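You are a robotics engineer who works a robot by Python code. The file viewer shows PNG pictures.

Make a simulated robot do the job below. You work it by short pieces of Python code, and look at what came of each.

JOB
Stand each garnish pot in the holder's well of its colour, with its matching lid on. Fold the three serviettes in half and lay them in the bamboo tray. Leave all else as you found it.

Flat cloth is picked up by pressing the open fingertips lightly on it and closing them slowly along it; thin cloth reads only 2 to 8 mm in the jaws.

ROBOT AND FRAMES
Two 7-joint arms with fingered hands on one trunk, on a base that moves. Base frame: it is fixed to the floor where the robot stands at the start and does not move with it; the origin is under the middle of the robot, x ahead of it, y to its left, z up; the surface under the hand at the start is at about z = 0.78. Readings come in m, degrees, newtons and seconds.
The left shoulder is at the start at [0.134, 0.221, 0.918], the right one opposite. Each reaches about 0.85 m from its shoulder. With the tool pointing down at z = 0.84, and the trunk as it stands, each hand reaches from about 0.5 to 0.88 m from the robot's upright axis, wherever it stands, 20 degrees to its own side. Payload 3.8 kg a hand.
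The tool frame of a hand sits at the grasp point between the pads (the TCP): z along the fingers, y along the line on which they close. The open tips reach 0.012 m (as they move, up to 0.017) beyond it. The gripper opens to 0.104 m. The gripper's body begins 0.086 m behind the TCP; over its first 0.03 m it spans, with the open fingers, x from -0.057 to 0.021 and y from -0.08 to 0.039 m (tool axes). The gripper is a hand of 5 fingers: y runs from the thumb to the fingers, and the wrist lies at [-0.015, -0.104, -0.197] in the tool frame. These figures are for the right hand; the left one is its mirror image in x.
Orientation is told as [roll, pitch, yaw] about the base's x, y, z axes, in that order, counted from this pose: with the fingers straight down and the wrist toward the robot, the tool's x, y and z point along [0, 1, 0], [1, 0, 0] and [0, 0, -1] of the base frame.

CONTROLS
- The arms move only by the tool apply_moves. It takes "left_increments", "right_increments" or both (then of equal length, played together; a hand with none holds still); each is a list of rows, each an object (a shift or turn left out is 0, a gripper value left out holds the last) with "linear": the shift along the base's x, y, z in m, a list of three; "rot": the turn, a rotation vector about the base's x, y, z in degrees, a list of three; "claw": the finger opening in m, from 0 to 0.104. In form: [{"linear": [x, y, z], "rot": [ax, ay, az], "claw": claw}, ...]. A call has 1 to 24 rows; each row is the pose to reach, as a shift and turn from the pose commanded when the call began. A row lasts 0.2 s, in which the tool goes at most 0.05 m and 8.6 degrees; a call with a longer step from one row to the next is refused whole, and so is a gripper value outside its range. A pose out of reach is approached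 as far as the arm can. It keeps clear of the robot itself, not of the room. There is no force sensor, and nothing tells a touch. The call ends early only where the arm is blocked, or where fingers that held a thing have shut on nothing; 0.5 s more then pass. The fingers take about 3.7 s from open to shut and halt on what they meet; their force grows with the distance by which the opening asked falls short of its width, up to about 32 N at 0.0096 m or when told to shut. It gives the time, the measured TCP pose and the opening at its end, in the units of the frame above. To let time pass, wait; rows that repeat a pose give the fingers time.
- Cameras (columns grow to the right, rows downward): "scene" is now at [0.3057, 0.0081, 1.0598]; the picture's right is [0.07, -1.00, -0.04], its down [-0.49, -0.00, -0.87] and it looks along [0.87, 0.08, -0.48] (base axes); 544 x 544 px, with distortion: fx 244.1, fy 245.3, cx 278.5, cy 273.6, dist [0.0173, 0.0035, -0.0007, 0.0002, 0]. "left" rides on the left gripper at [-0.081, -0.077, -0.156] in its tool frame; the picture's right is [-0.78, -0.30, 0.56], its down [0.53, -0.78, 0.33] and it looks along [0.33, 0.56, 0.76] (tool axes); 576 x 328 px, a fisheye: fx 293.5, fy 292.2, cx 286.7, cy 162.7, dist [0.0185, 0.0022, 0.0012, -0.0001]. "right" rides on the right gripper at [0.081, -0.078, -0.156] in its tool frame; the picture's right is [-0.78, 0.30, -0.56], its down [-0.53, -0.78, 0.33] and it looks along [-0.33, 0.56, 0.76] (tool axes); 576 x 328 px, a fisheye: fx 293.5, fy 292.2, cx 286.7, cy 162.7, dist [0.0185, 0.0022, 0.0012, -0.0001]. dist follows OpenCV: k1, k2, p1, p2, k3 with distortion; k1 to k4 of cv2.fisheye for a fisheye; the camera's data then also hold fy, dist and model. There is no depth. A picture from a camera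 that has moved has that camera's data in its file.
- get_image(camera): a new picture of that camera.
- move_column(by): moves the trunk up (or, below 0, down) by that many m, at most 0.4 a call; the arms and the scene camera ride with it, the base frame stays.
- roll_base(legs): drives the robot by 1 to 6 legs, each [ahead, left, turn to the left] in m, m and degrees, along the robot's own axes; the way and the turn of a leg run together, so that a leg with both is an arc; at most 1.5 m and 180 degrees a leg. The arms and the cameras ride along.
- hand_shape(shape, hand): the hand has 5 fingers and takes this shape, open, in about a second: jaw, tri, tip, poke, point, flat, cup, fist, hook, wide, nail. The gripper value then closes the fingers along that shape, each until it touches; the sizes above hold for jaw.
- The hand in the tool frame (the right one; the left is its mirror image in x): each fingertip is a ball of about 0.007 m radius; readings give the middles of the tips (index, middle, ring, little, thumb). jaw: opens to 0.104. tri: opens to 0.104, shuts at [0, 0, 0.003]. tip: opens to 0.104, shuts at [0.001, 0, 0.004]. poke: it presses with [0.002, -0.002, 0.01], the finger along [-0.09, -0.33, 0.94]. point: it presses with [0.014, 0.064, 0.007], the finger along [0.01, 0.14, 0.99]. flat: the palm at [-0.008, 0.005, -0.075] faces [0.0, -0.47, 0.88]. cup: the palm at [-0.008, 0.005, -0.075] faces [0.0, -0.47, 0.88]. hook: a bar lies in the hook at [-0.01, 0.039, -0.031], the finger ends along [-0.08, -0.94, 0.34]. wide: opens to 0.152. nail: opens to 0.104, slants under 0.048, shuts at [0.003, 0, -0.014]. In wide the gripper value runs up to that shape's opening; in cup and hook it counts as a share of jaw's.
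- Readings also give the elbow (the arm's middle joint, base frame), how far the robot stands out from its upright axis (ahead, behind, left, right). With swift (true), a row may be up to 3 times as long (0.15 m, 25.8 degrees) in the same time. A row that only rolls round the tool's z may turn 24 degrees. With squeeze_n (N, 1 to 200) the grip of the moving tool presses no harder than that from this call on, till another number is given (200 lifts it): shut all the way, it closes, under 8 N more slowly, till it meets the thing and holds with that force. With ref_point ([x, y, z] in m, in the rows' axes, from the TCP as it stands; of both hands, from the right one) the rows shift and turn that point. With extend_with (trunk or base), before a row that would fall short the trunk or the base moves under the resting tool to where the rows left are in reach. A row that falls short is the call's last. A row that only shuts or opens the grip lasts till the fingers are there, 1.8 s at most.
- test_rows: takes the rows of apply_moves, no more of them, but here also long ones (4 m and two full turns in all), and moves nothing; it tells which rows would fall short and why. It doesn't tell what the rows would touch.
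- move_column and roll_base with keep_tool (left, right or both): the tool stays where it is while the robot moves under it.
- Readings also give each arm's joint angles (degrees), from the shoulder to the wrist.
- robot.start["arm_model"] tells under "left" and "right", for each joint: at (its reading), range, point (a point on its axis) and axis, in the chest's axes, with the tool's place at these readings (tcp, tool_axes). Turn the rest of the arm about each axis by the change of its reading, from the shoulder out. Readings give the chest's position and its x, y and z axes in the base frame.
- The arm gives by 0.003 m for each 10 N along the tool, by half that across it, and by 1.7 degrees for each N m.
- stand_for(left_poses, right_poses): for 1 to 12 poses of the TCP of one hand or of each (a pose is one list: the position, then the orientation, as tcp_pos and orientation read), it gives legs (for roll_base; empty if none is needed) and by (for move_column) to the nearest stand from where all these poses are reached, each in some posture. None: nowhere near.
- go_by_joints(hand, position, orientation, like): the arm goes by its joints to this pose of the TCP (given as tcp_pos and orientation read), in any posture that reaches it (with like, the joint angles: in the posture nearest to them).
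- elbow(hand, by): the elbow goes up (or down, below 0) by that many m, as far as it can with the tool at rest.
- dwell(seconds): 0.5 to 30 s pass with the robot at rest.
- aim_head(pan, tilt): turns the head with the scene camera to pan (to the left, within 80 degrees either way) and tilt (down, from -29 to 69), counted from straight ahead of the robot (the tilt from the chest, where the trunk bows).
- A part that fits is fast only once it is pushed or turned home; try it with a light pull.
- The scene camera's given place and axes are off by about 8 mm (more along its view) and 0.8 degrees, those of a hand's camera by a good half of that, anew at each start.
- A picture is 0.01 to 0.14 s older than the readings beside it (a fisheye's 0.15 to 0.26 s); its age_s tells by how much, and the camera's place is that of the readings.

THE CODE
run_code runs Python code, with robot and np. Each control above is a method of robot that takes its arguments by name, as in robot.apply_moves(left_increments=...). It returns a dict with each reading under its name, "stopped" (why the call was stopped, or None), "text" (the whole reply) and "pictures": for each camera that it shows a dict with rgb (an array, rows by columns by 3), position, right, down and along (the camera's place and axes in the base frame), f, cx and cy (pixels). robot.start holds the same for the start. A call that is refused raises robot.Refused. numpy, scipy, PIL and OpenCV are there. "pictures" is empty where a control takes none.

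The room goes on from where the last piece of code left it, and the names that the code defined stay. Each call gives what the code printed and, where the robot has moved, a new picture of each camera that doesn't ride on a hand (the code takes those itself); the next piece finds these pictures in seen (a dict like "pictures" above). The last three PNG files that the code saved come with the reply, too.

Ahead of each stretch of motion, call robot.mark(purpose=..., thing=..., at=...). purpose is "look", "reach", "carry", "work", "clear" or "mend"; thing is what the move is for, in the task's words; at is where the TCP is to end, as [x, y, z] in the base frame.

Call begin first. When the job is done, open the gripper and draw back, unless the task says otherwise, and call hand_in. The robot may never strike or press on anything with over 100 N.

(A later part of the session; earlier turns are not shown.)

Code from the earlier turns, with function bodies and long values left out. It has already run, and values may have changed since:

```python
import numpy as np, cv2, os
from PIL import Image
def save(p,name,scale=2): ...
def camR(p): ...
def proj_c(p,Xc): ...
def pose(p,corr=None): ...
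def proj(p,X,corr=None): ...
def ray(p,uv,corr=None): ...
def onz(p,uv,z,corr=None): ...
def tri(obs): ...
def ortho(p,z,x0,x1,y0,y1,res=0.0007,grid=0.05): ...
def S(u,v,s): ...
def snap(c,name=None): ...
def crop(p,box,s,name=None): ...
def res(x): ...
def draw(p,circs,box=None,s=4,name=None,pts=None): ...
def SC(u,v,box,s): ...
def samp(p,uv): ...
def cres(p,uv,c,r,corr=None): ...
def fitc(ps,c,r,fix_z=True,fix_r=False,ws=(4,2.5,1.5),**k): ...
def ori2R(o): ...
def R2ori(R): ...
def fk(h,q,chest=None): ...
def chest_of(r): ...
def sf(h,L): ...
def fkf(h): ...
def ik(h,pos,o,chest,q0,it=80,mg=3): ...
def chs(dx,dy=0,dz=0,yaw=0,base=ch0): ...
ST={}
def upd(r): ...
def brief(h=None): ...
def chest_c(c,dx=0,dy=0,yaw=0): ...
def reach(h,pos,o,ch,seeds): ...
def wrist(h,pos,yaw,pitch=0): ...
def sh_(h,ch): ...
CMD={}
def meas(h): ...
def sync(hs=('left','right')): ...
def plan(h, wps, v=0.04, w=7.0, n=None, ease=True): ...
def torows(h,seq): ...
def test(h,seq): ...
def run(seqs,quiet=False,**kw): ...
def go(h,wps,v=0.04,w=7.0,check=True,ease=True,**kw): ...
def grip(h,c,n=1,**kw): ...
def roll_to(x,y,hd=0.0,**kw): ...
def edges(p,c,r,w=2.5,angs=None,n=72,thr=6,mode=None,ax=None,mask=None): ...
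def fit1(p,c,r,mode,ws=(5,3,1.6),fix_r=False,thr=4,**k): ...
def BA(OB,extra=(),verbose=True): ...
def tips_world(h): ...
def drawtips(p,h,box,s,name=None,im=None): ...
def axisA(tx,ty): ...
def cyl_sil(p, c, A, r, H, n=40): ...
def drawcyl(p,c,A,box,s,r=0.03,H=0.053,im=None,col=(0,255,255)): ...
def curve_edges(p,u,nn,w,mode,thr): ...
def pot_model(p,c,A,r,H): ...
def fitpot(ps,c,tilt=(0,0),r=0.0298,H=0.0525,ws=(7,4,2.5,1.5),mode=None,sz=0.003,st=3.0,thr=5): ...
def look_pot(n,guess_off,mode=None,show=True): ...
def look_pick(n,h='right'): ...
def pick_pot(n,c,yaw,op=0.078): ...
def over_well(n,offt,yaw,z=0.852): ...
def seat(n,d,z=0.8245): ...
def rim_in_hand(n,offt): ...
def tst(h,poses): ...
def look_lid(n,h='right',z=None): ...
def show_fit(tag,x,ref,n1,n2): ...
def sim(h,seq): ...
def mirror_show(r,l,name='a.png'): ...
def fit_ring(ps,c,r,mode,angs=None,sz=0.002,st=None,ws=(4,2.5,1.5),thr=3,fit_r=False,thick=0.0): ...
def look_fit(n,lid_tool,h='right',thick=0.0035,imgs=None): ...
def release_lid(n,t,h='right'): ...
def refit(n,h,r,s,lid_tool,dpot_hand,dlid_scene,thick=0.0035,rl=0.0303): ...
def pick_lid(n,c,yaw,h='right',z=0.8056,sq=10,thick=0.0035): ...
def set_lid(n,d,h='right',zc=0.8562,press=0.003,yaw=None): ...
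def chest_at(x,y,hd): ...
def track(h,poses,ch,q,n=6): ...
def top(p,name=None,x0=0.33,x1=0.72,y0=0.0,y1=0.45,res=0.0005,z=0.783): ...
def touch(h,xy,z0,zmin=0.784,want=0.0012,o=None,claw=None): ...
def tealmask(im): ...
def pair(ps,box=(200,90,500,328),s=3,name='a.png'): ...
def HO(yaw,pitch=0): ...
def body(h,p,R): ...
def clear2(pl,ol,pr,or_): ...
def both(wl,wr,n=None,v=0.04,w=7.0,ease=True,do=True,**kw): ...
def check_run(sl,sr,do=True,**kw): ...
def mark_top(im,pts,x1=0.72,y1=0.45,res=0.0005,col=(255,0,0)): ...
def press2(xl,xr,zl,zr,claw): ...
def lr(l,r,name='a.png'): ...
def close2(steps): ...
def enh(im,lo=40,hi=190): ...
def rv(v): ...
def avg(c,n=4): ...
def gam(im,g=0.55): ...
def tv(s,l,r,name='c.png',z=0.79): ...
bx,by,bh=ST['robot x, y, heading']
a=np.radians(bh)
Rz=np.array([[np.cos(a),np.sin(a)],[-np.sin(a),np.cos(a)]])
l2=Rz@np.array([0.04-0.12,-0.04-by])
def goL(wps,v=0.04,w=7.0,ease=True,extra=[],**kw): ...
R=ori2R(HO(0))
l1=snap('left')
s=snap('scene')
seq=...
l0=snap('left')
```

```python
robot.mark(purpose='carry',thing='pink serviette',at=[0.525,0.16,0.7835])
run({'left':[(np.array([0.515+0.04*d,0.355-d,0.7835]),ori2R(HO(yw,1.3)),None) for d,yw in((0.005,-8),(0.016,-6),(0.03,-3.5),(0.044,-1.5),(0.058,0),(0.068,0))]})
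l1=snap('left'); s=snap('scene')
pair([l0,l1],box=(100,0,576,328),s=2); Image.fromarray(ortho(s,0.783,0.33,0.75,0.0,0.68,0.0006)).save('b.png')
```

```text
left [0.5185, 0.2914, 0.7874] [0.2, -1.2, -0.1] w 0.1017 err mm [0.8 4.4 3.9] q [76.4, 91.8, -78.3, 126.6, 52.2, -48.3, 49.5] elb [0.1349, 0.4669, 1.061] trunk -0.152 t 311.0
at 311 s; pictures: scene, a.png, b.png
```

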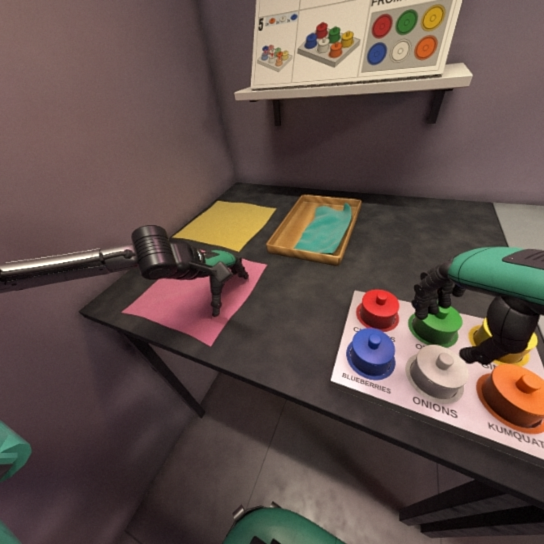

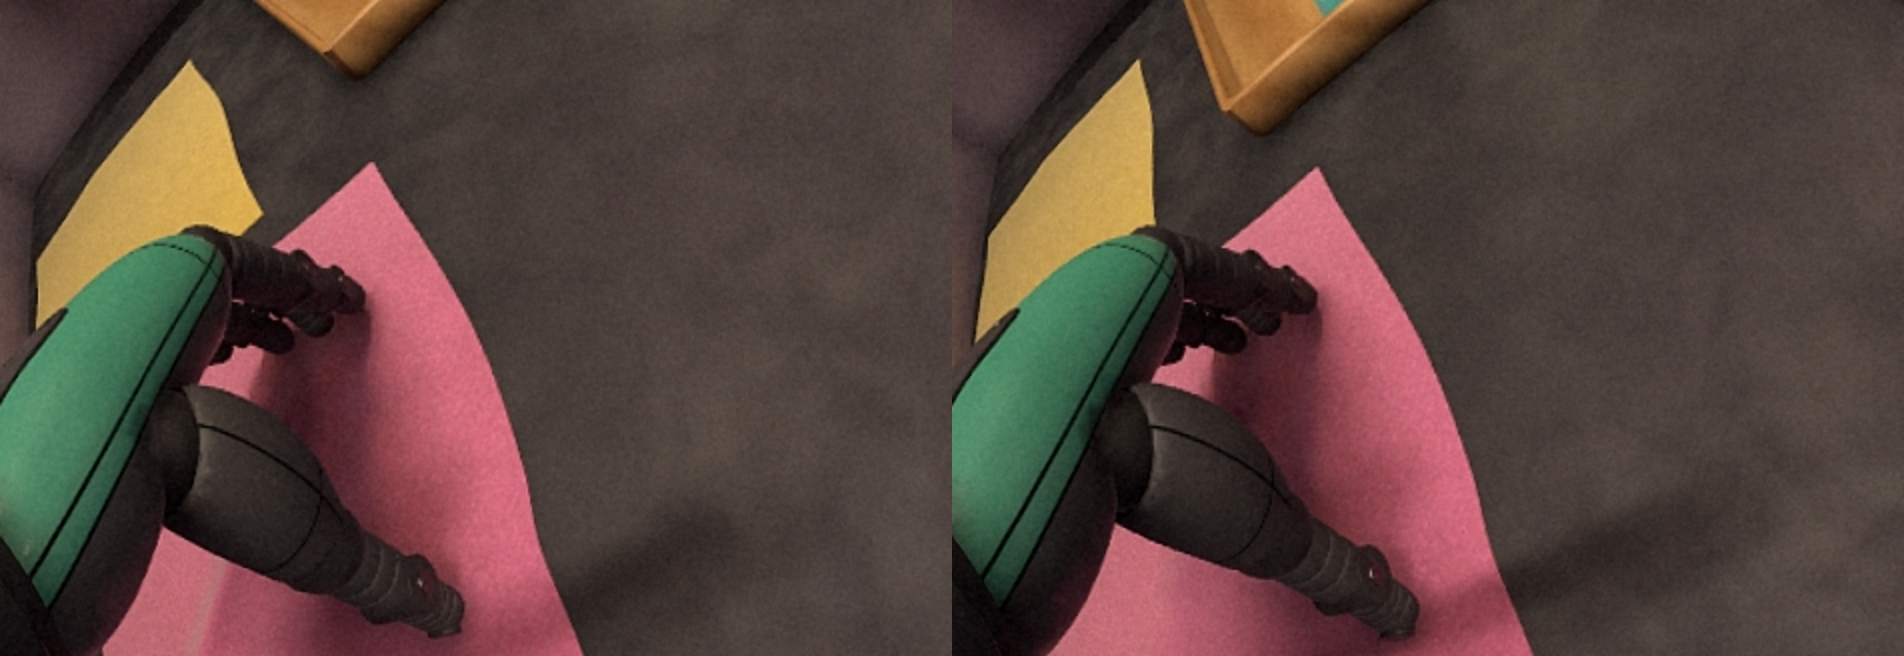

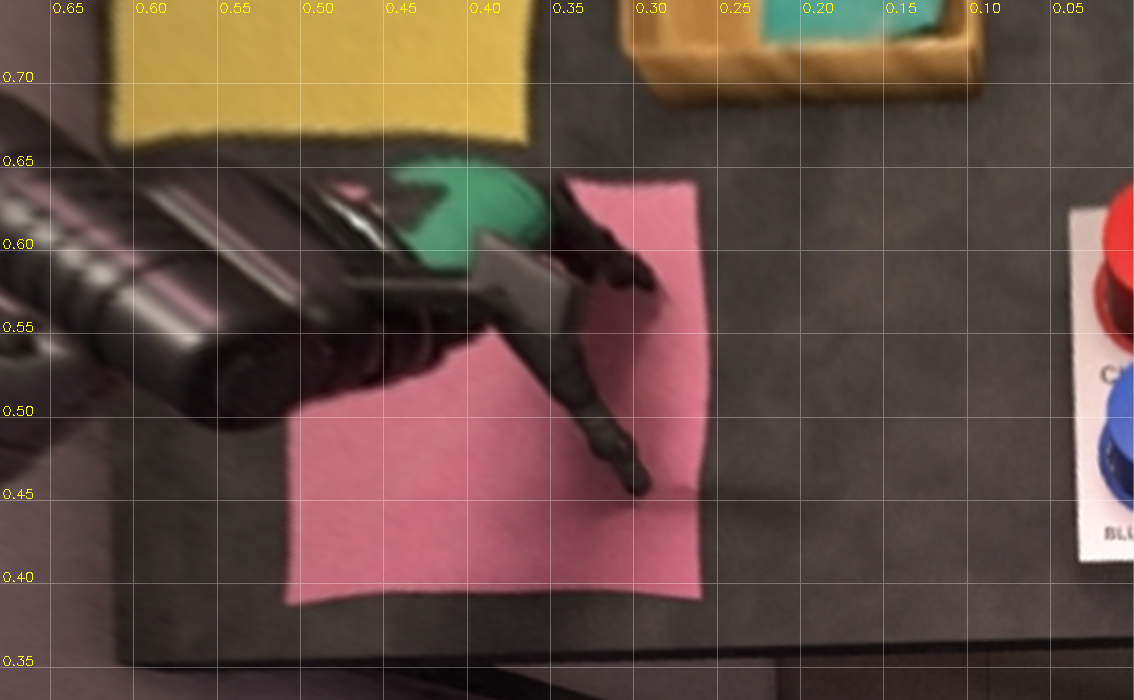

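```python
goL([([0.526,0.152,0.7835],HO(0,1.3),None)],v=0.022)
print(ST['left_tcp_pos'],ST['left_orientation'])
robot.mark(purpose='reach',thing='pink serviette',at=[0.622,0.25,0.82])
both([([0.526,0.155,0.802],HO(0,1),0.104,0.012),([0.565,0.20,0.835],HO(-35),0.08),([0.622,0.25,0.822],HO(-75),0.052)],
     [([0.45,-0.07,0.932],HO(47,5),0.046,0.012),([0.44,0.06,0.905],HO(60,2),0.05),([0.432,0.25,0.824],HO(76),0.052)],do=False)
s=snap('scene'); Image.fromarray(ortho(s,0.783,0.33,0.75,0.0,0.68,0.0006)).save('b.png')
```

```text
rows 8 [0.087 0.398] elbow 0.467 every row is in reach
left [0.5271, 0.1565, 0.7888] [0.3, -1.1, -0.2] w 0.103 err mm [1.1 4.5 5.3] q [78.7, 69.8, -79.3, 130.5, 40.0, -68.8, 67.9] elb [0.2329, 0.439, 1.0161] trunk -0.152 t 313.2
[0.5271, 0.1565, 0.7888] [0.3, -1.1, -0.2]
rows 15 hand gap, shelf gap [0.018 0.241] elbow y 0.452 ['every row is in reach']
at 313 s; pictures: scene, b.png
```

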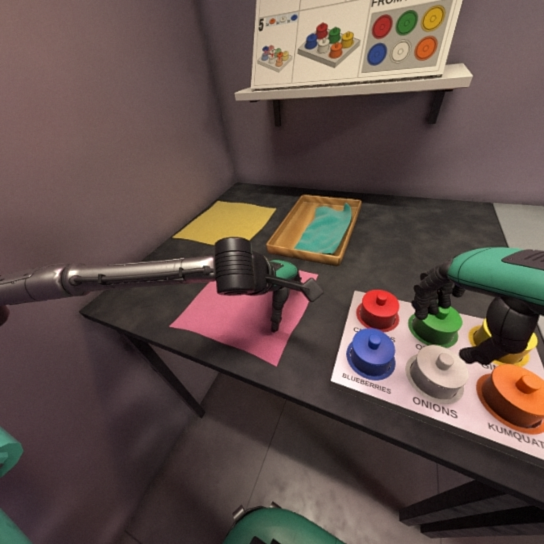

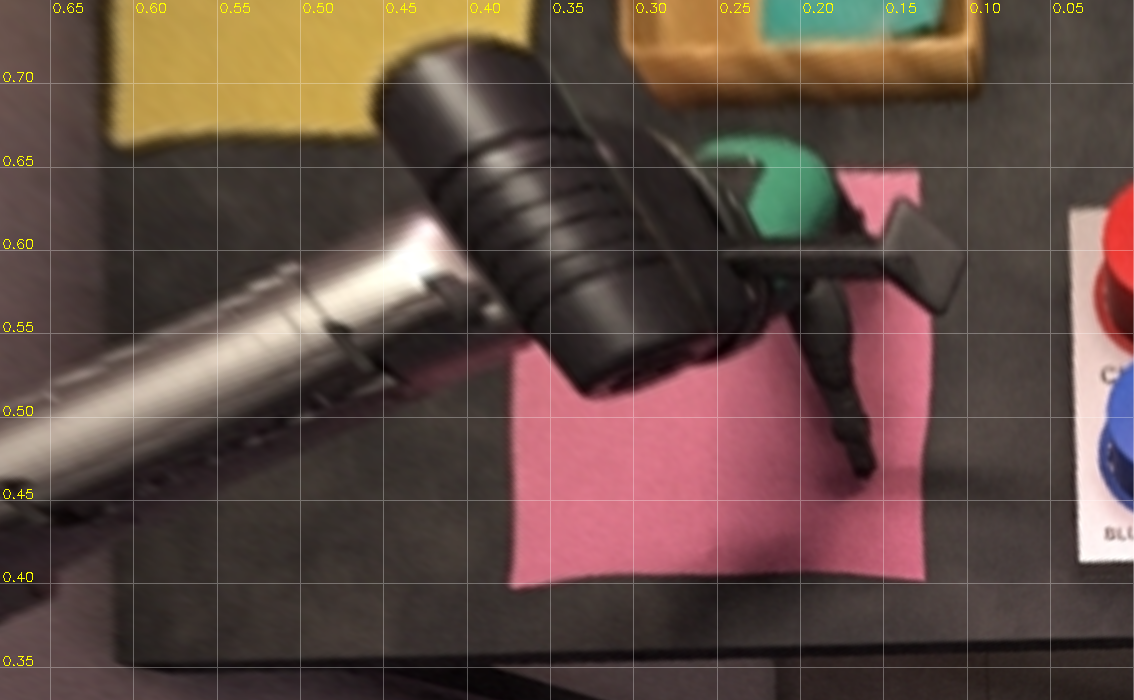

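```python
both([([0.527,0.157,0.802],HO(0,1),0.104,0.012),([0.568,0.20,0.835],HO(-38),0.08),([0.622,0.25,0.815],HO(-75,0.5),0.05)],
     [([0.452,-0.075,0.932],HO(47,5),0.046,0.008),([0.44,0.06,0.905],HO(60,2),0.05),([0.437,0.251,0.817],HO(76),0.05)])
l=avg('left',2); r=avg('right',2); s=snap('scene'); print(ST['left_fingertips'],ST['right_fingertips'])
Image.fromarray(np.hstack([mark_top(top(l,z=0.778),tips_world('left')),mark_top(top(r,z=0.781),tips_world('right'))])).save('a.png'); Image.fromarray(top(s)).save('b.png')
```

```text
rows 15 hand gap, shelf gap [0.015 0.244] elbow y 0.452 ['every row is in reach']
left [0.6223, 0.2506, 0.8142] [0.0, -0.7, -75.0] w 0.0485 err mm [ 0.3  0.6 -0.8] q [84.8, 58.8, -70.9, 75.0, 113.9, -72.5, -66.1] elb [0.2838, 0.411, 1.016] trunk -0.152 t 316.8
right [0.4379, 0.2522, 0.8171] [0.0, 0.1, 76.0] w 0.0492 err mm [0.9 1.2 0.1] q [99.2, -11.4, -93.9, 78.0, -104.8, 50.5, -161.8] elb [0.397, -0.1798, 1.039] trunk -0.152 t 316.8
[[-0.0059, 0.0303, 0.0044], [0.0106, 0.0316, 0.0036], [0.0274, 0.0335, -0.0004], [0.0418, 0.035, -0.012], [-0.0001, -0.0307, 0.0026]] [[0.006, 0.0321, 0.0041], [-0.0103, 0.0324, 0.0033], [-0.0284, 0.0313, 0.0001], [-0.0431, 0.0335, -0.0126], [0.0001, -0.0329, 0.0035]]
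at 317 s; pictures: scene, a.png, b.png
```

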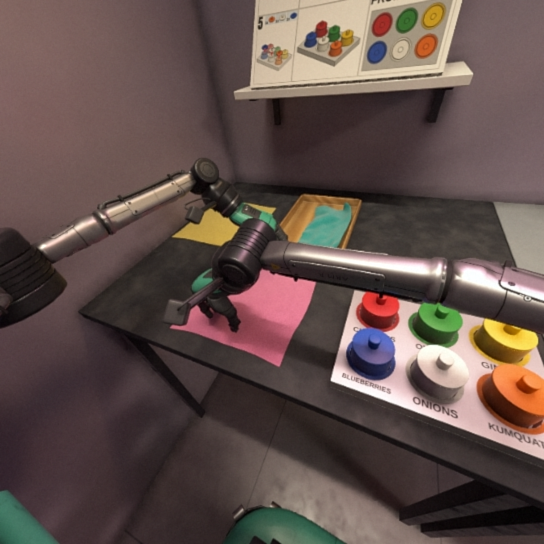

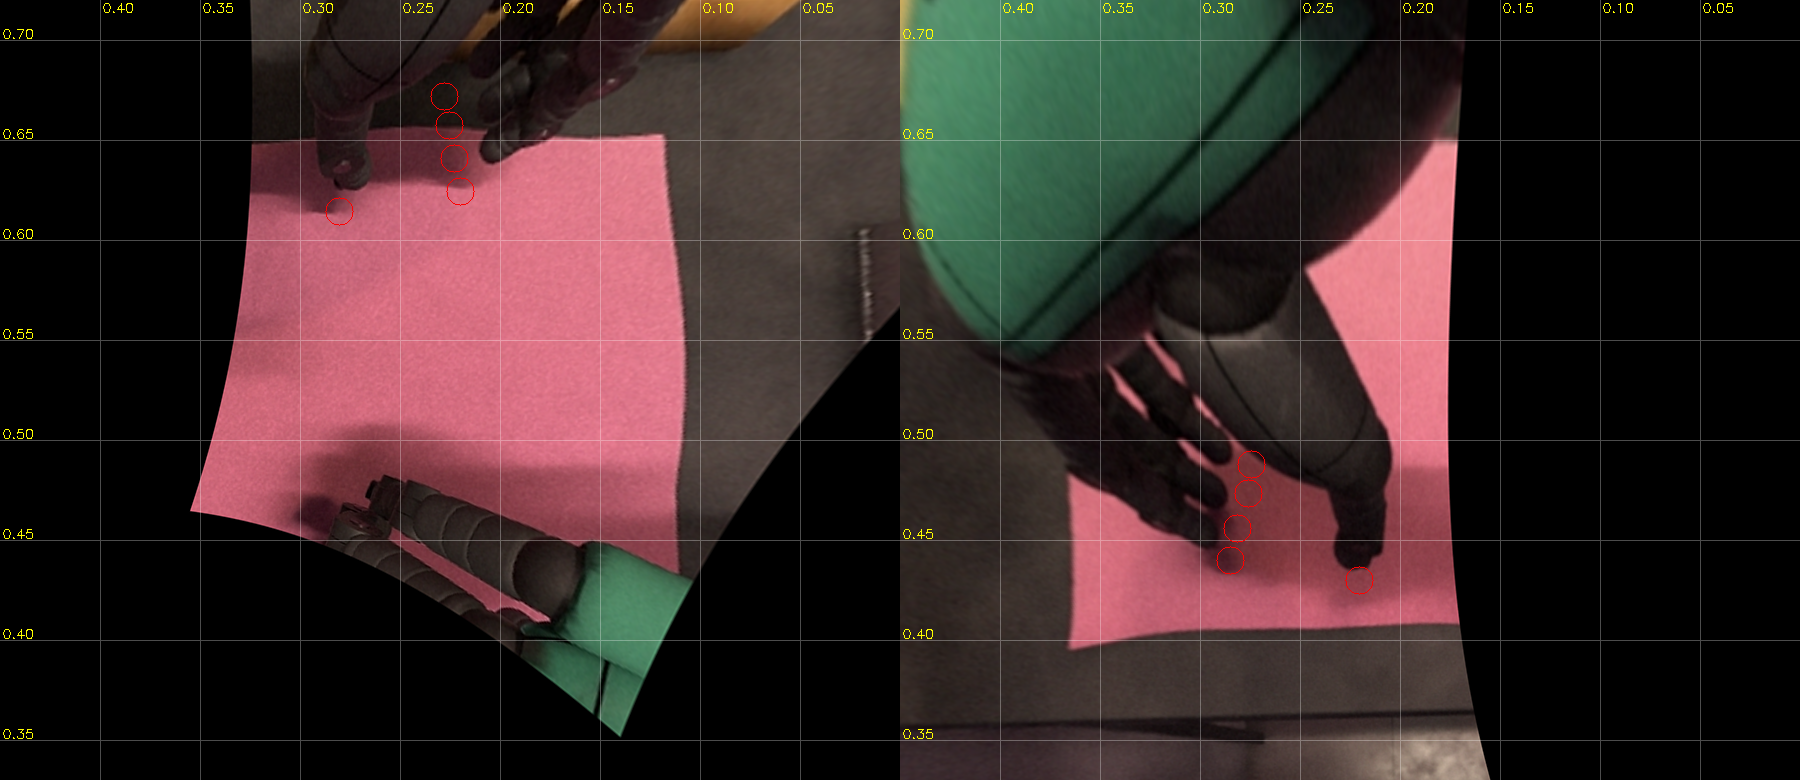

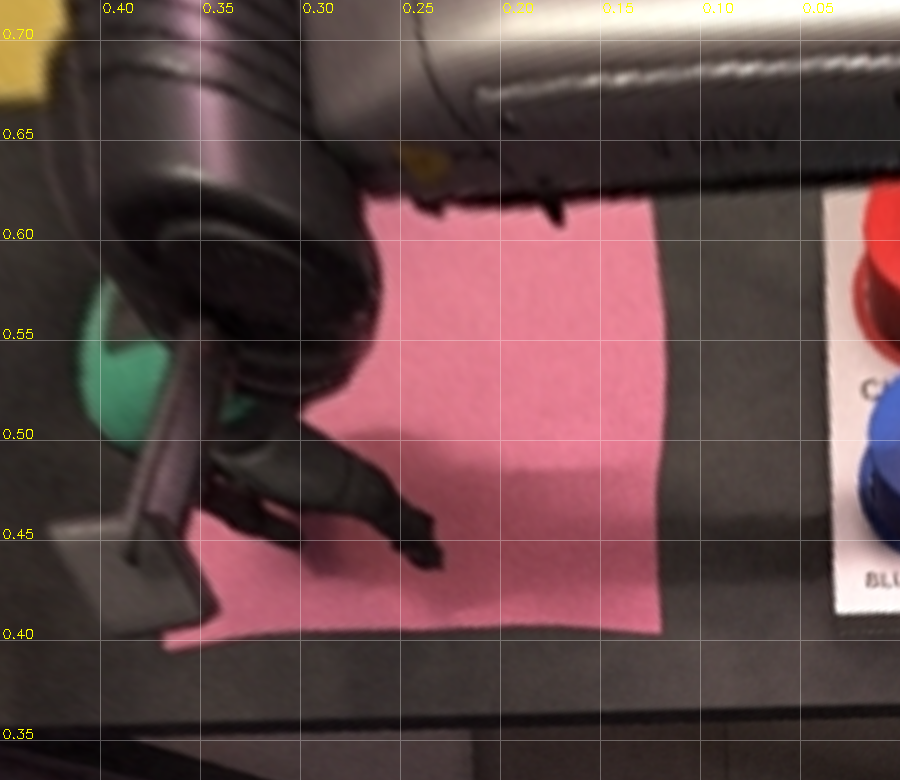

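```python
sync()
Rl=ori2R(HO(-75,0.5)); Rr=ori2R(HO(76,0.0))
run({'left':[(np.array([0.621,y,z]),Rl,0.05) for y,z in((0.246,0.807),(0.243,0.799),(0.243,0.792),(0.243,0.7862))],
     'right':[(np.array([0.437,y,z]),Rr,0.05) for y,z in((0.246,0.809),(0.2425,0.801),(0.2425,0.794),(0.2425,0.7875))]})
print(R2ori(Rl),R2ori(Rr),ST['left_fingertips'],ST['right_fingertips'])
l0=snap('left'); r0=snap('right'); lr(l0,r0)
```

```text
left [0.6217, 0.2428, 0.7906] [0.1, -0.6, -74.9] w 0.0498 err mm [ 0.7 -0.2  4.4] q [82.4, 57.8, -71.5, 74.8, 113.3, -69.7, -66.9] elb [0.285, 0.4079, 1.0079] trunk -0.152 t 318.1
right [0.4371, 0.2428, 0.7921] [-0.2, 0.0, 76.0] w 0.0497 err mm [0.1 0.3 4.6] q [94.0, -9.6, -93.5, 79.4, -110.1, 50.8, -162.0] elb [0.397, -0.1892, 1.0139] trunk -0.152 t 318.1
[  0.   -0.5 -75. ] [ 0.  0. 76.] [[-0.0059, 0.0303, 0.0044], [0.0099, 0.0309, 0.0042], [0.0274, 0.0335, -0.0004], [0.0418, 0.035, -0.012], [0.0001, -0.0332, 0.0028]] [[0.0063, 0.0306, 0.004], [-0.0103, 0.0324, 0.0033], [-0.0284, 0.0313, 0.0001], [-0.0431, 0.0335, -0.0126], [-0.0005, -0.0338, 0.0032]]
at 318 s; pictures: scene, a.png
```

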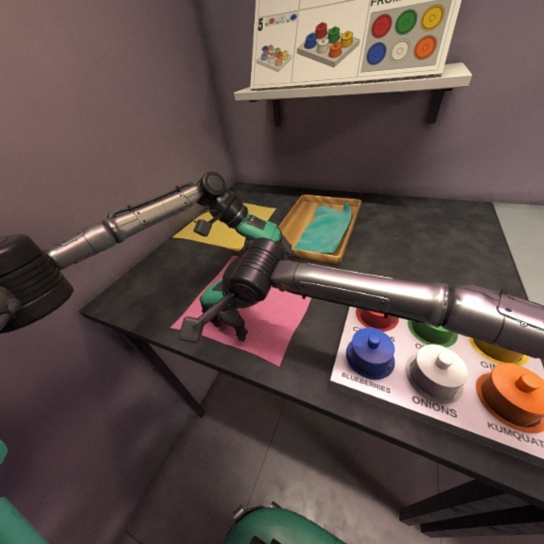

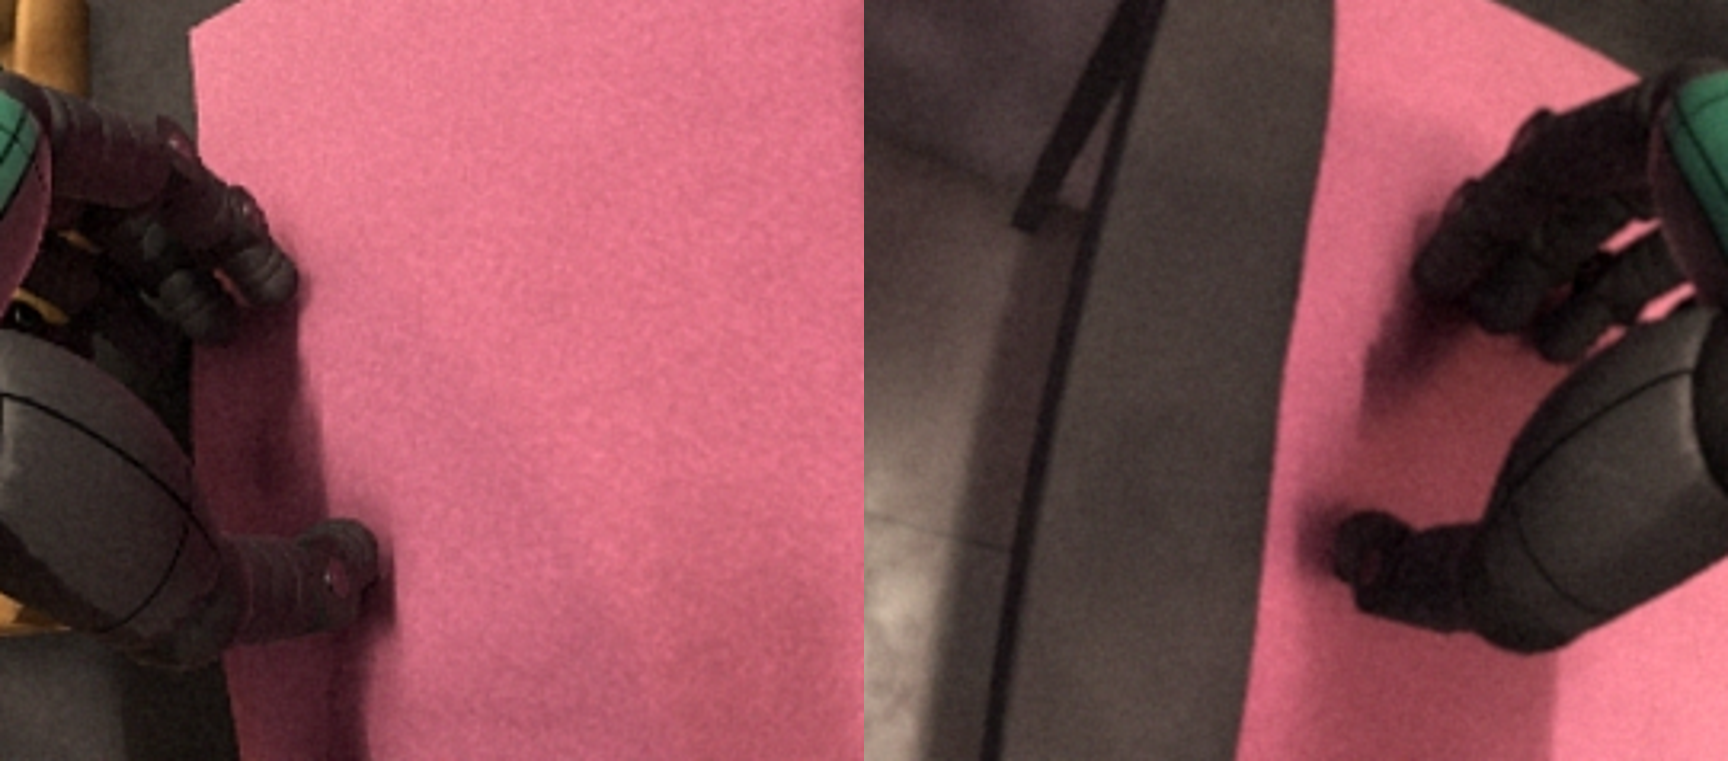

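```python
robot.mark(purpose='work',thing='pink serviette',at=[0.437,0.2425,0.785])
run({h:[(CMD[h][0]+[0,0,-0.0004*(i+1)],CMD[h][1],0.05-0.004*(i+1)) for i in range(6)] for h in('left','right')},squeeze_n=15)
print(ST['left_fingertips'],ST['right_fingertips'])
l1=avg('left',3); r1=avg('right',3); lr(l1,r1)
```

```text
left [0.6221, 0.2404, 0.7912] [0.1, -1.1, -74.9] w 0.0257 err mm [ 1.1 -2.6  7.4] q [82.3, 57.7, -71.2, 74.7, 113.7, -69.6, -67.0] elb [0.286, 0.4069, 1.0069] trunk -0.152 t 321.6
right [0.4362, 0.2439, 0.7921] [-0.1, -0.5, 76.0] w 0.0236 err mm [-0.8  1.4  7. ] q [93.9, -9.6, -93.5, 79.5, -110.3, 50.4, -161.9] elb [0.3972, -0.1889, 1.013] trunk -0.152 t 321.6
[[-0.0059, 0.0228, 0.0046], [0.0108, 0.0207, 0.0042], [0.0269, 0.0202, 0.0001], [0.043, 0.0222, -0.0118], [-0.0005, -0.0205, 0.0028]] [[0.0059, 0.0188, 0.0039], [-0.0108, 0.0194, 0.0037], [-0.0274, 0.0209, 0.0003], [-0.0429, 0.0231, -0.0124], [0.0007, -0.0159, 0.0022]]
at 322 s; pictures: scene, a.png
```

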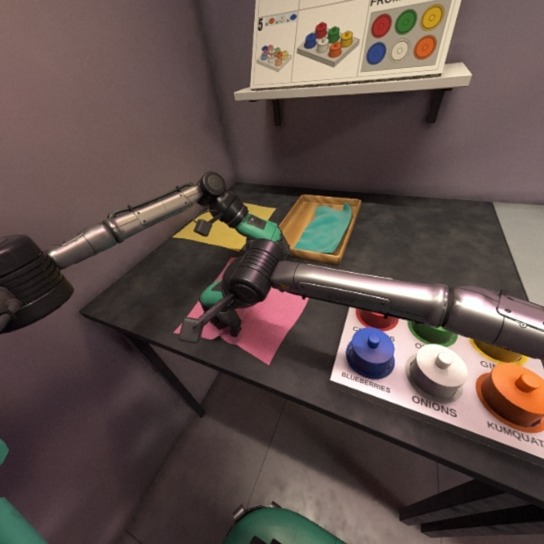

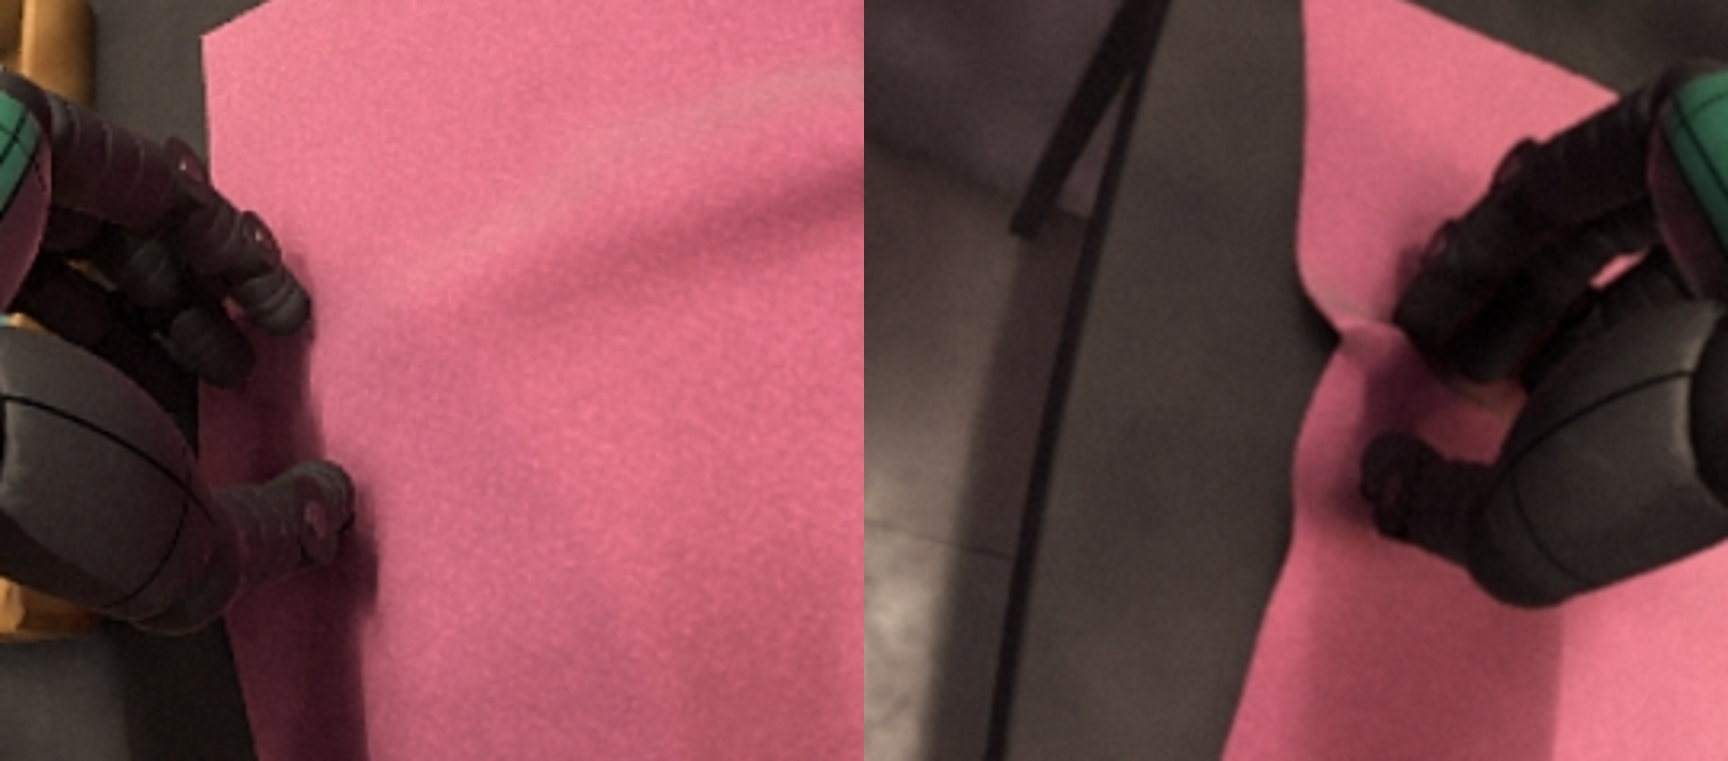

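```python
pl,Rl=CMD['left']; pr,Rr=CMD['right']; Rl2=ori2R(HO(-75,1.5))
sl=[(np.array([0.621,0.243,z]),Rl2,c) for z,c in((0.790,0.026),(0.796,0.026),(0.799,0.032),(0.799,0.04),(0.799,0.052))]
sr=[(pr+[0,0,-0.0002*min(i+1,4)],Rr,c) for i,c in enumerate((0.021,0.016,0.011,0.005,0.0))]
run({'left':sl,'right':sr},squeeze_n=15); print(ST['left_fingertips'],ST['right_fingertips'])
l2=avg('left',3); r2=avg('right',3); lr(l2,r2)
```

```text
left [0.6212, 0.2439, 0.7998] [0.2, -1.2, -74.9] w 0.0502 err mm [0.2 0.9 0.8] q [82.7, 58.5, -70.6, 75.6, 113.6, -70.4, -66.3] elb [0.283, 0.4099, 1.0099] trunk -0.152 t 323.8
right [0.4368, 0.2465, 0.7917] [0.1, -1.0, 76.0] w 0.0123 err mm [-0.2  4.   7.4] q [93.7, -9.5, -93.5, 79.6, -110.7, 49.8, -161.6] elb [0.3968, -0.1891, 1.0121] trunk -0.152 t 323.8
[[-0.006, 0.033, 0.0044], [0.0112, 0.033, 0.0034], [0.0272, 0.0318, 0.0011], [0.0416, 0.0356, -0.0124], [0.0003, -0.0341, 0.0033]] [[0.0057, 0.0143, 0.0044], [-0.0111, 0.0111, 0.0025], [-0.0281, 0.0079, 0.0011], [-0.0429, 0.0099, -0.0123], [0.003, 0.0008, -0.0023]]
at 324 s; pictures: scene, a.png
```

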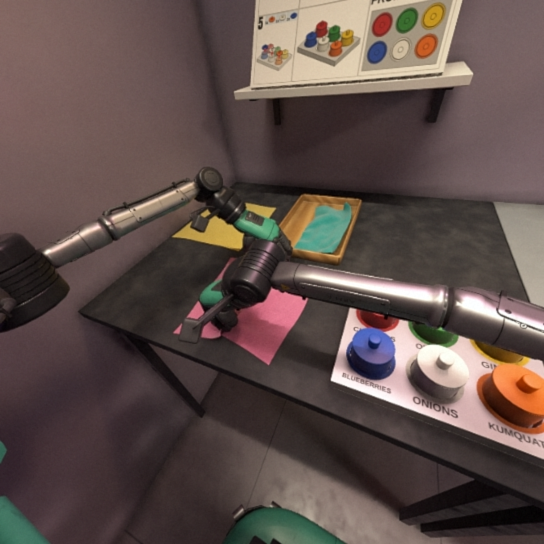

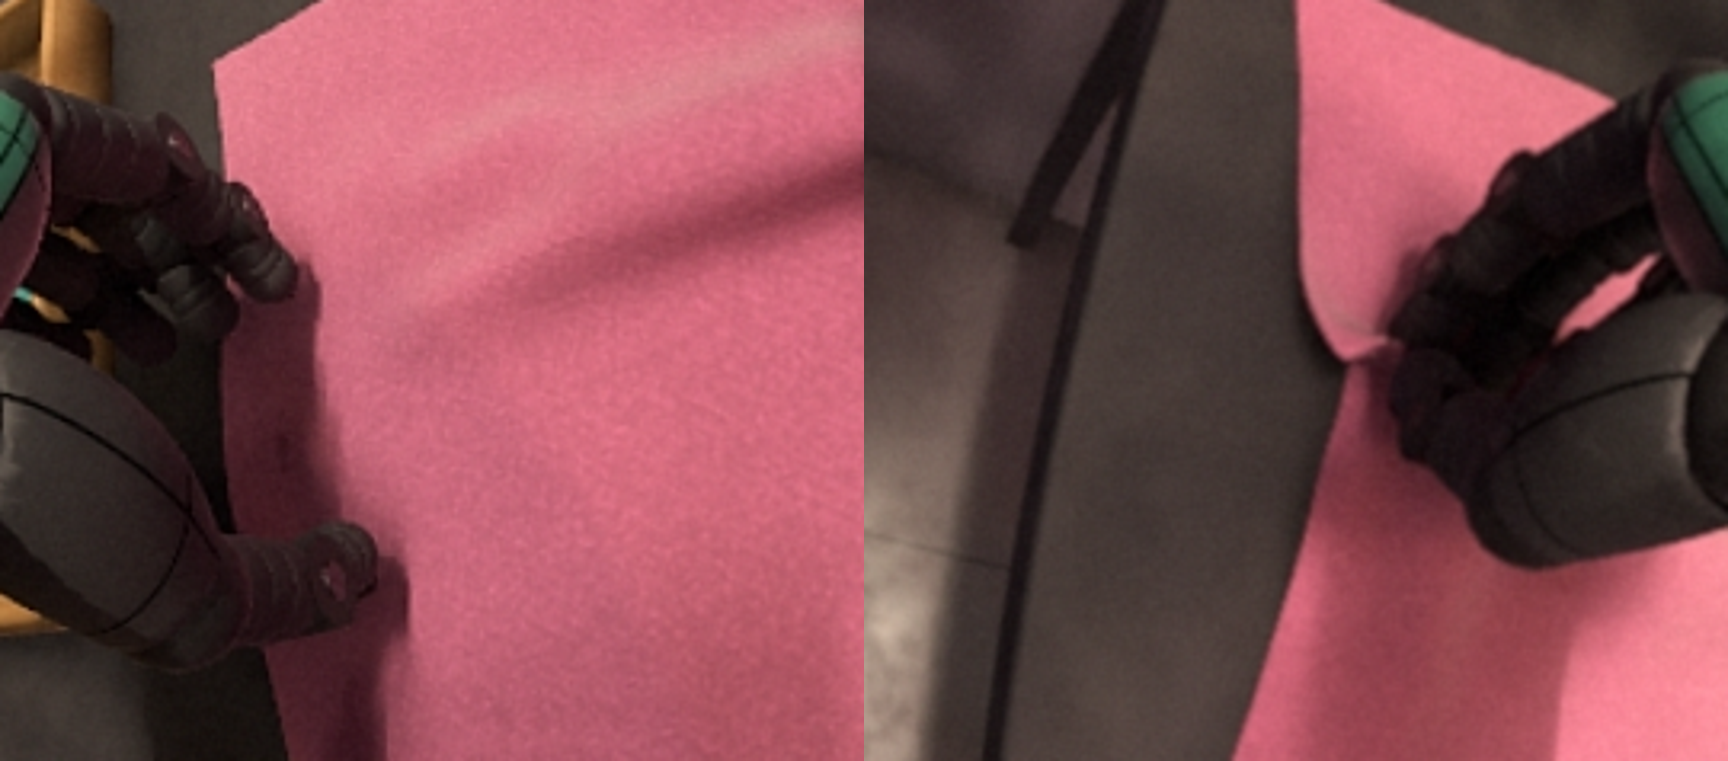

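```python
pr,Rr=CMD['right']
sr=[(np.array([0.437,0.2435,z]),Rr,None) for z in(0.7875,0.790,0.7925,0.797,0.804,0.812,0.812,0.812,0.812)]
sl=[(np.array([0.621,0.243,z]),Rl2,None) for z in(0.799,)*6+(0.795,0.790,0.7858)]
run({'left':sl,'right':sr}); print(ST['left_fingertips'],ST['right_fingertips'])
l3=avg('left',3); r3=avg('right',3); lr(l3,r3); Image.fromarray(mark_top(top(l3,z=0.778),tips_world('left'))).save('b.png')
```

```text
left [0.6221, 0.2437, 0.7907] [0.3, -1.0, -74.8] w 0.0507 err mm [1.1 0.7 4.9] q [81.8, 58.0, -70.6, 75.1, 113.3, -69.6, -67.0] elb [0.284, 0.408, 1.006] trunk -0.152 t 326.1
right [0.4362, 0.2436, 0.8121] [-0.1, 0.0, 76.0] w 0.0059 err mm [-0.8  0.1  0.1] q [95.9, -9.5, -91.9, 80.3, -108.5, 52.6, -161.8] elb [0.3981, -0.189, 1.0239] trunk -0.152 t 326.1
[[-0.006, 0.033, 0.0044], [0.0112, 0.033, 0.0034], [0.0272, 0.0318, 0.0011], [0.0416, 0.0356, -0.0124], [0.0003, -0.0341, 0.0033]] [[0.0063, 0.0121, 0.0041], [-0.0103, 0.0092, 0.0033], [-0.0285, 0.0052, 0.0008], [-0.0433, 0.0074, -0.0126], [0.0038, -0.0004, -0.0009]]
at 326 s; pictures: scene, a.png, b.png
```

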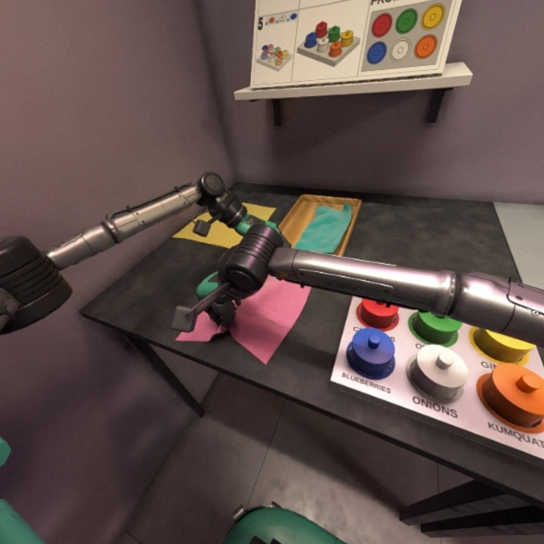

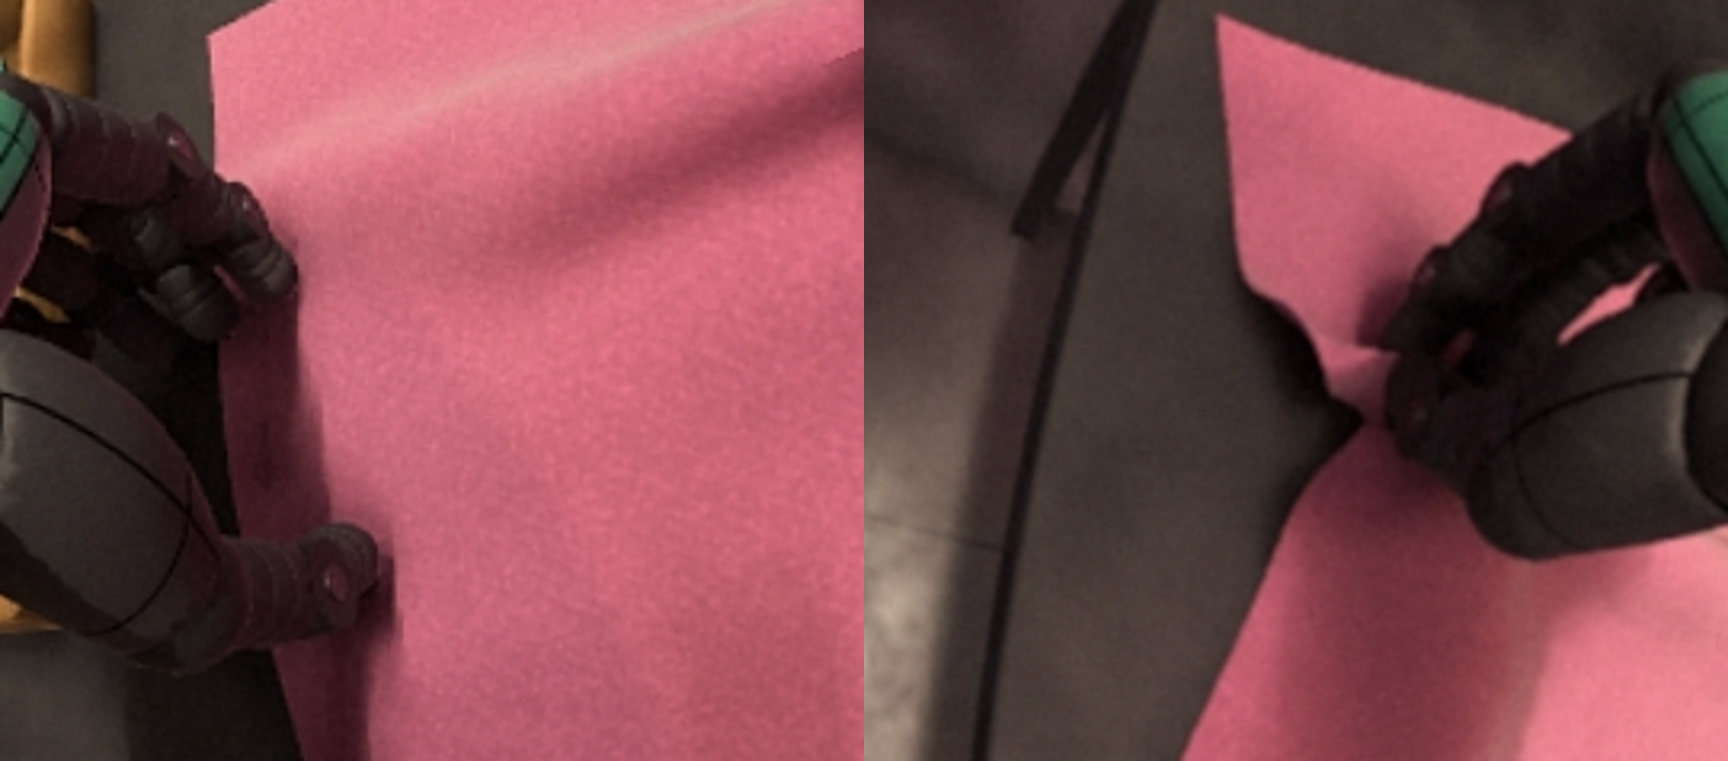

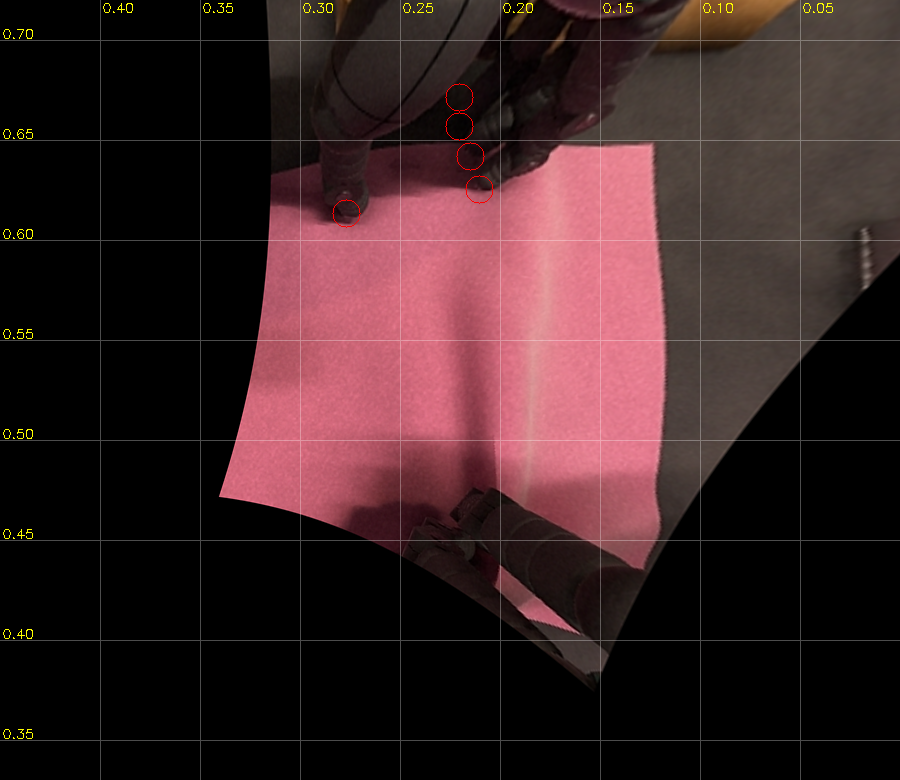

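```python
run({'left':[(CMD['left'][0]+[0,0,-0.0003*(i+1)],CMD['left'][1],0.052-0.004*(i+1)) for i in range(5)]},squeeze_n=15)
print(ST['left_fingertips']); l4=avg('left',3); pair([l3,l4],box=(200,90,470,328),s=3.2)
```

```text
left [0.6228, 0.2408, 0.7899] [0.3, -1.7, -74.8] w 0.0281 err mm [ 1.8 -2.2  5.6] q [81.4, 58.0, -70.3, 75.1, 113.8, -69.2, -67.3] elb [0.2841, 0.4081, 1.0051] trunk -0.152 t 328.8
[[-0.0054, 0.0227, 0.0029], [0.0115, 0.0201, 0.0029], [0.0288, 0.0183, -0.0002], [0.0427, 0.02, -0.0124], [-0.0009, -0.0117, 0.0006]]
at 329 s; pictures: scene, a.png
```

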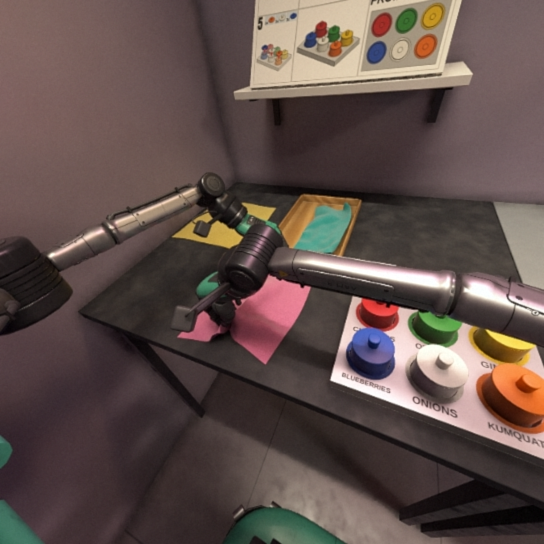

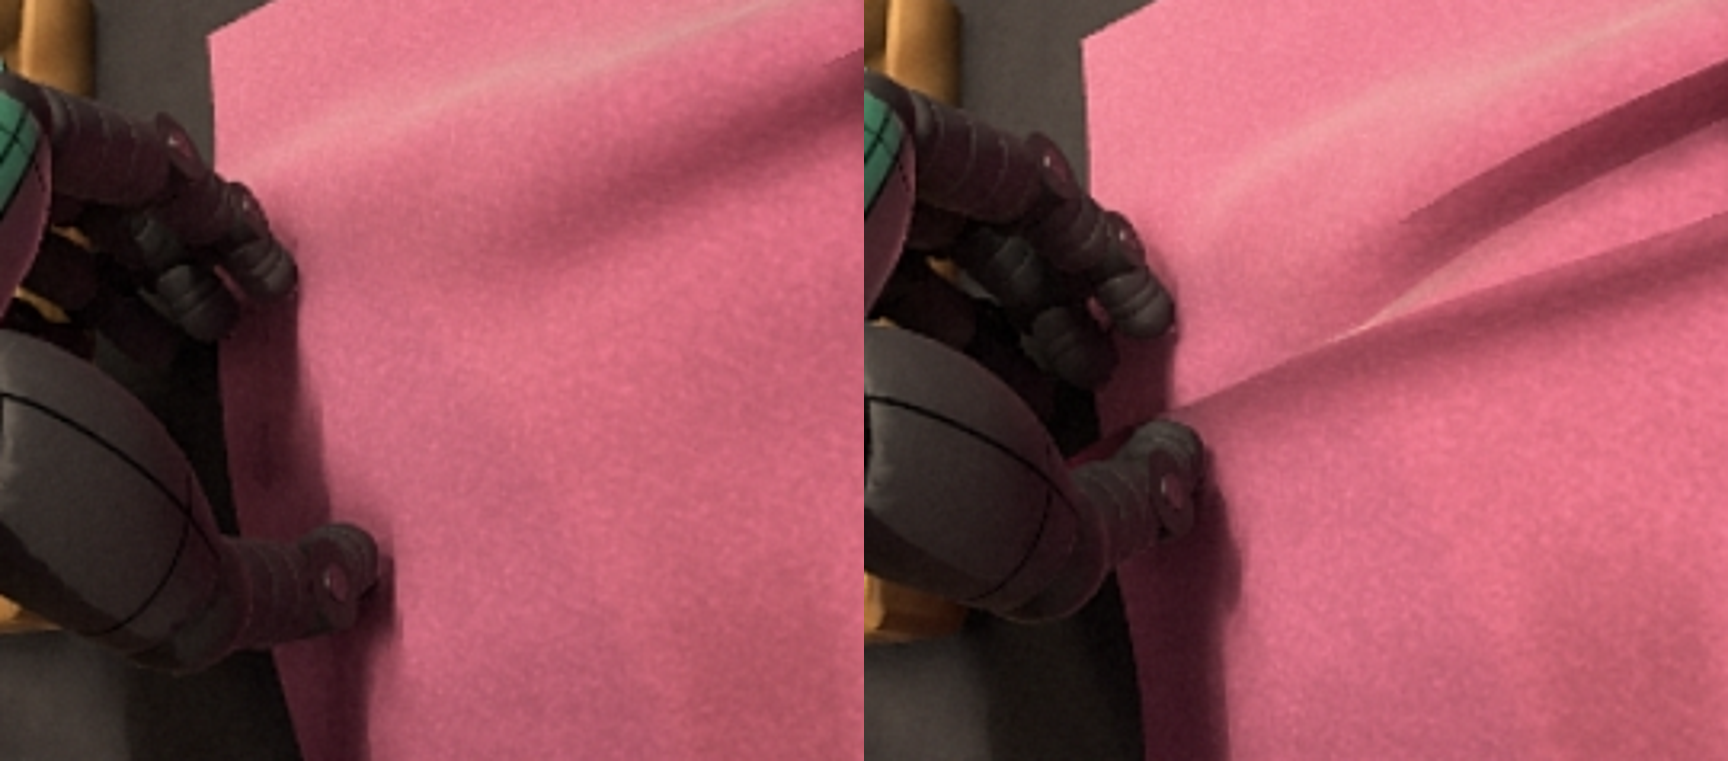

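```python
p,R=CMD['left']
run({'left':[(p+[0,0,-0.0002*min(i+1,5)],R,c) for i,c in enumerate((0.027,0.022,0.017,0.012,0.006,0.0))]},squeeze_n=15)
print(ST['left_fingertips']); l5=avg('left',2)
run({'left':[(np.array([0.621,0.243,z]),R,None) for z in(0.786,0.7885,0.791,0.795,0.802,0.81)]})
print(ST['left_fingertips']); l6=avg('left',2); pair([l5,l6],box=(200,90,470,328),s=3.2)
```

```text
left [0.623, 0.2405, 0.79] [0.3, -1.8, -74.8] w 0.0102 err mm [ 2.  -2.5  6.7] q [81.3, 57.9, -70.3, 75.0, 113.9, -69.2, -67.4] elb [0.2841, 0.4081, 1.0051] trunk -0.152 t 331.1
[[-0.0052, 0.0136, 0.003], [0.0109, 0.008, 0.0011], [0.0276, 0.0092, -0.0005], [0.042, 0.0111, -0.0122], [-0.0017, 0.0041, -0.0025]]
left [0.6212, 0.2442, 0.8107] [0.2, -1.1, -74.8] w 0.0048 err mm [0.2 1.2 0.7] q [83.1, 58.8, -69.3, 76.3, 113.1, -71.7, -65.2] elb [0.2818, 0.411, 1.012] trunk -0.152 t 333.3
[[-0.0061, 0.0121, 0.0045], [0.0105, 0.0053, 0.0026], [0.0265, 0.0057, 0.0002], [0.0433, 0.0072, -0.0121], [-0.0015, 0.0037, -0.0023]]
at 333 s; pictures: scene, a.png
```

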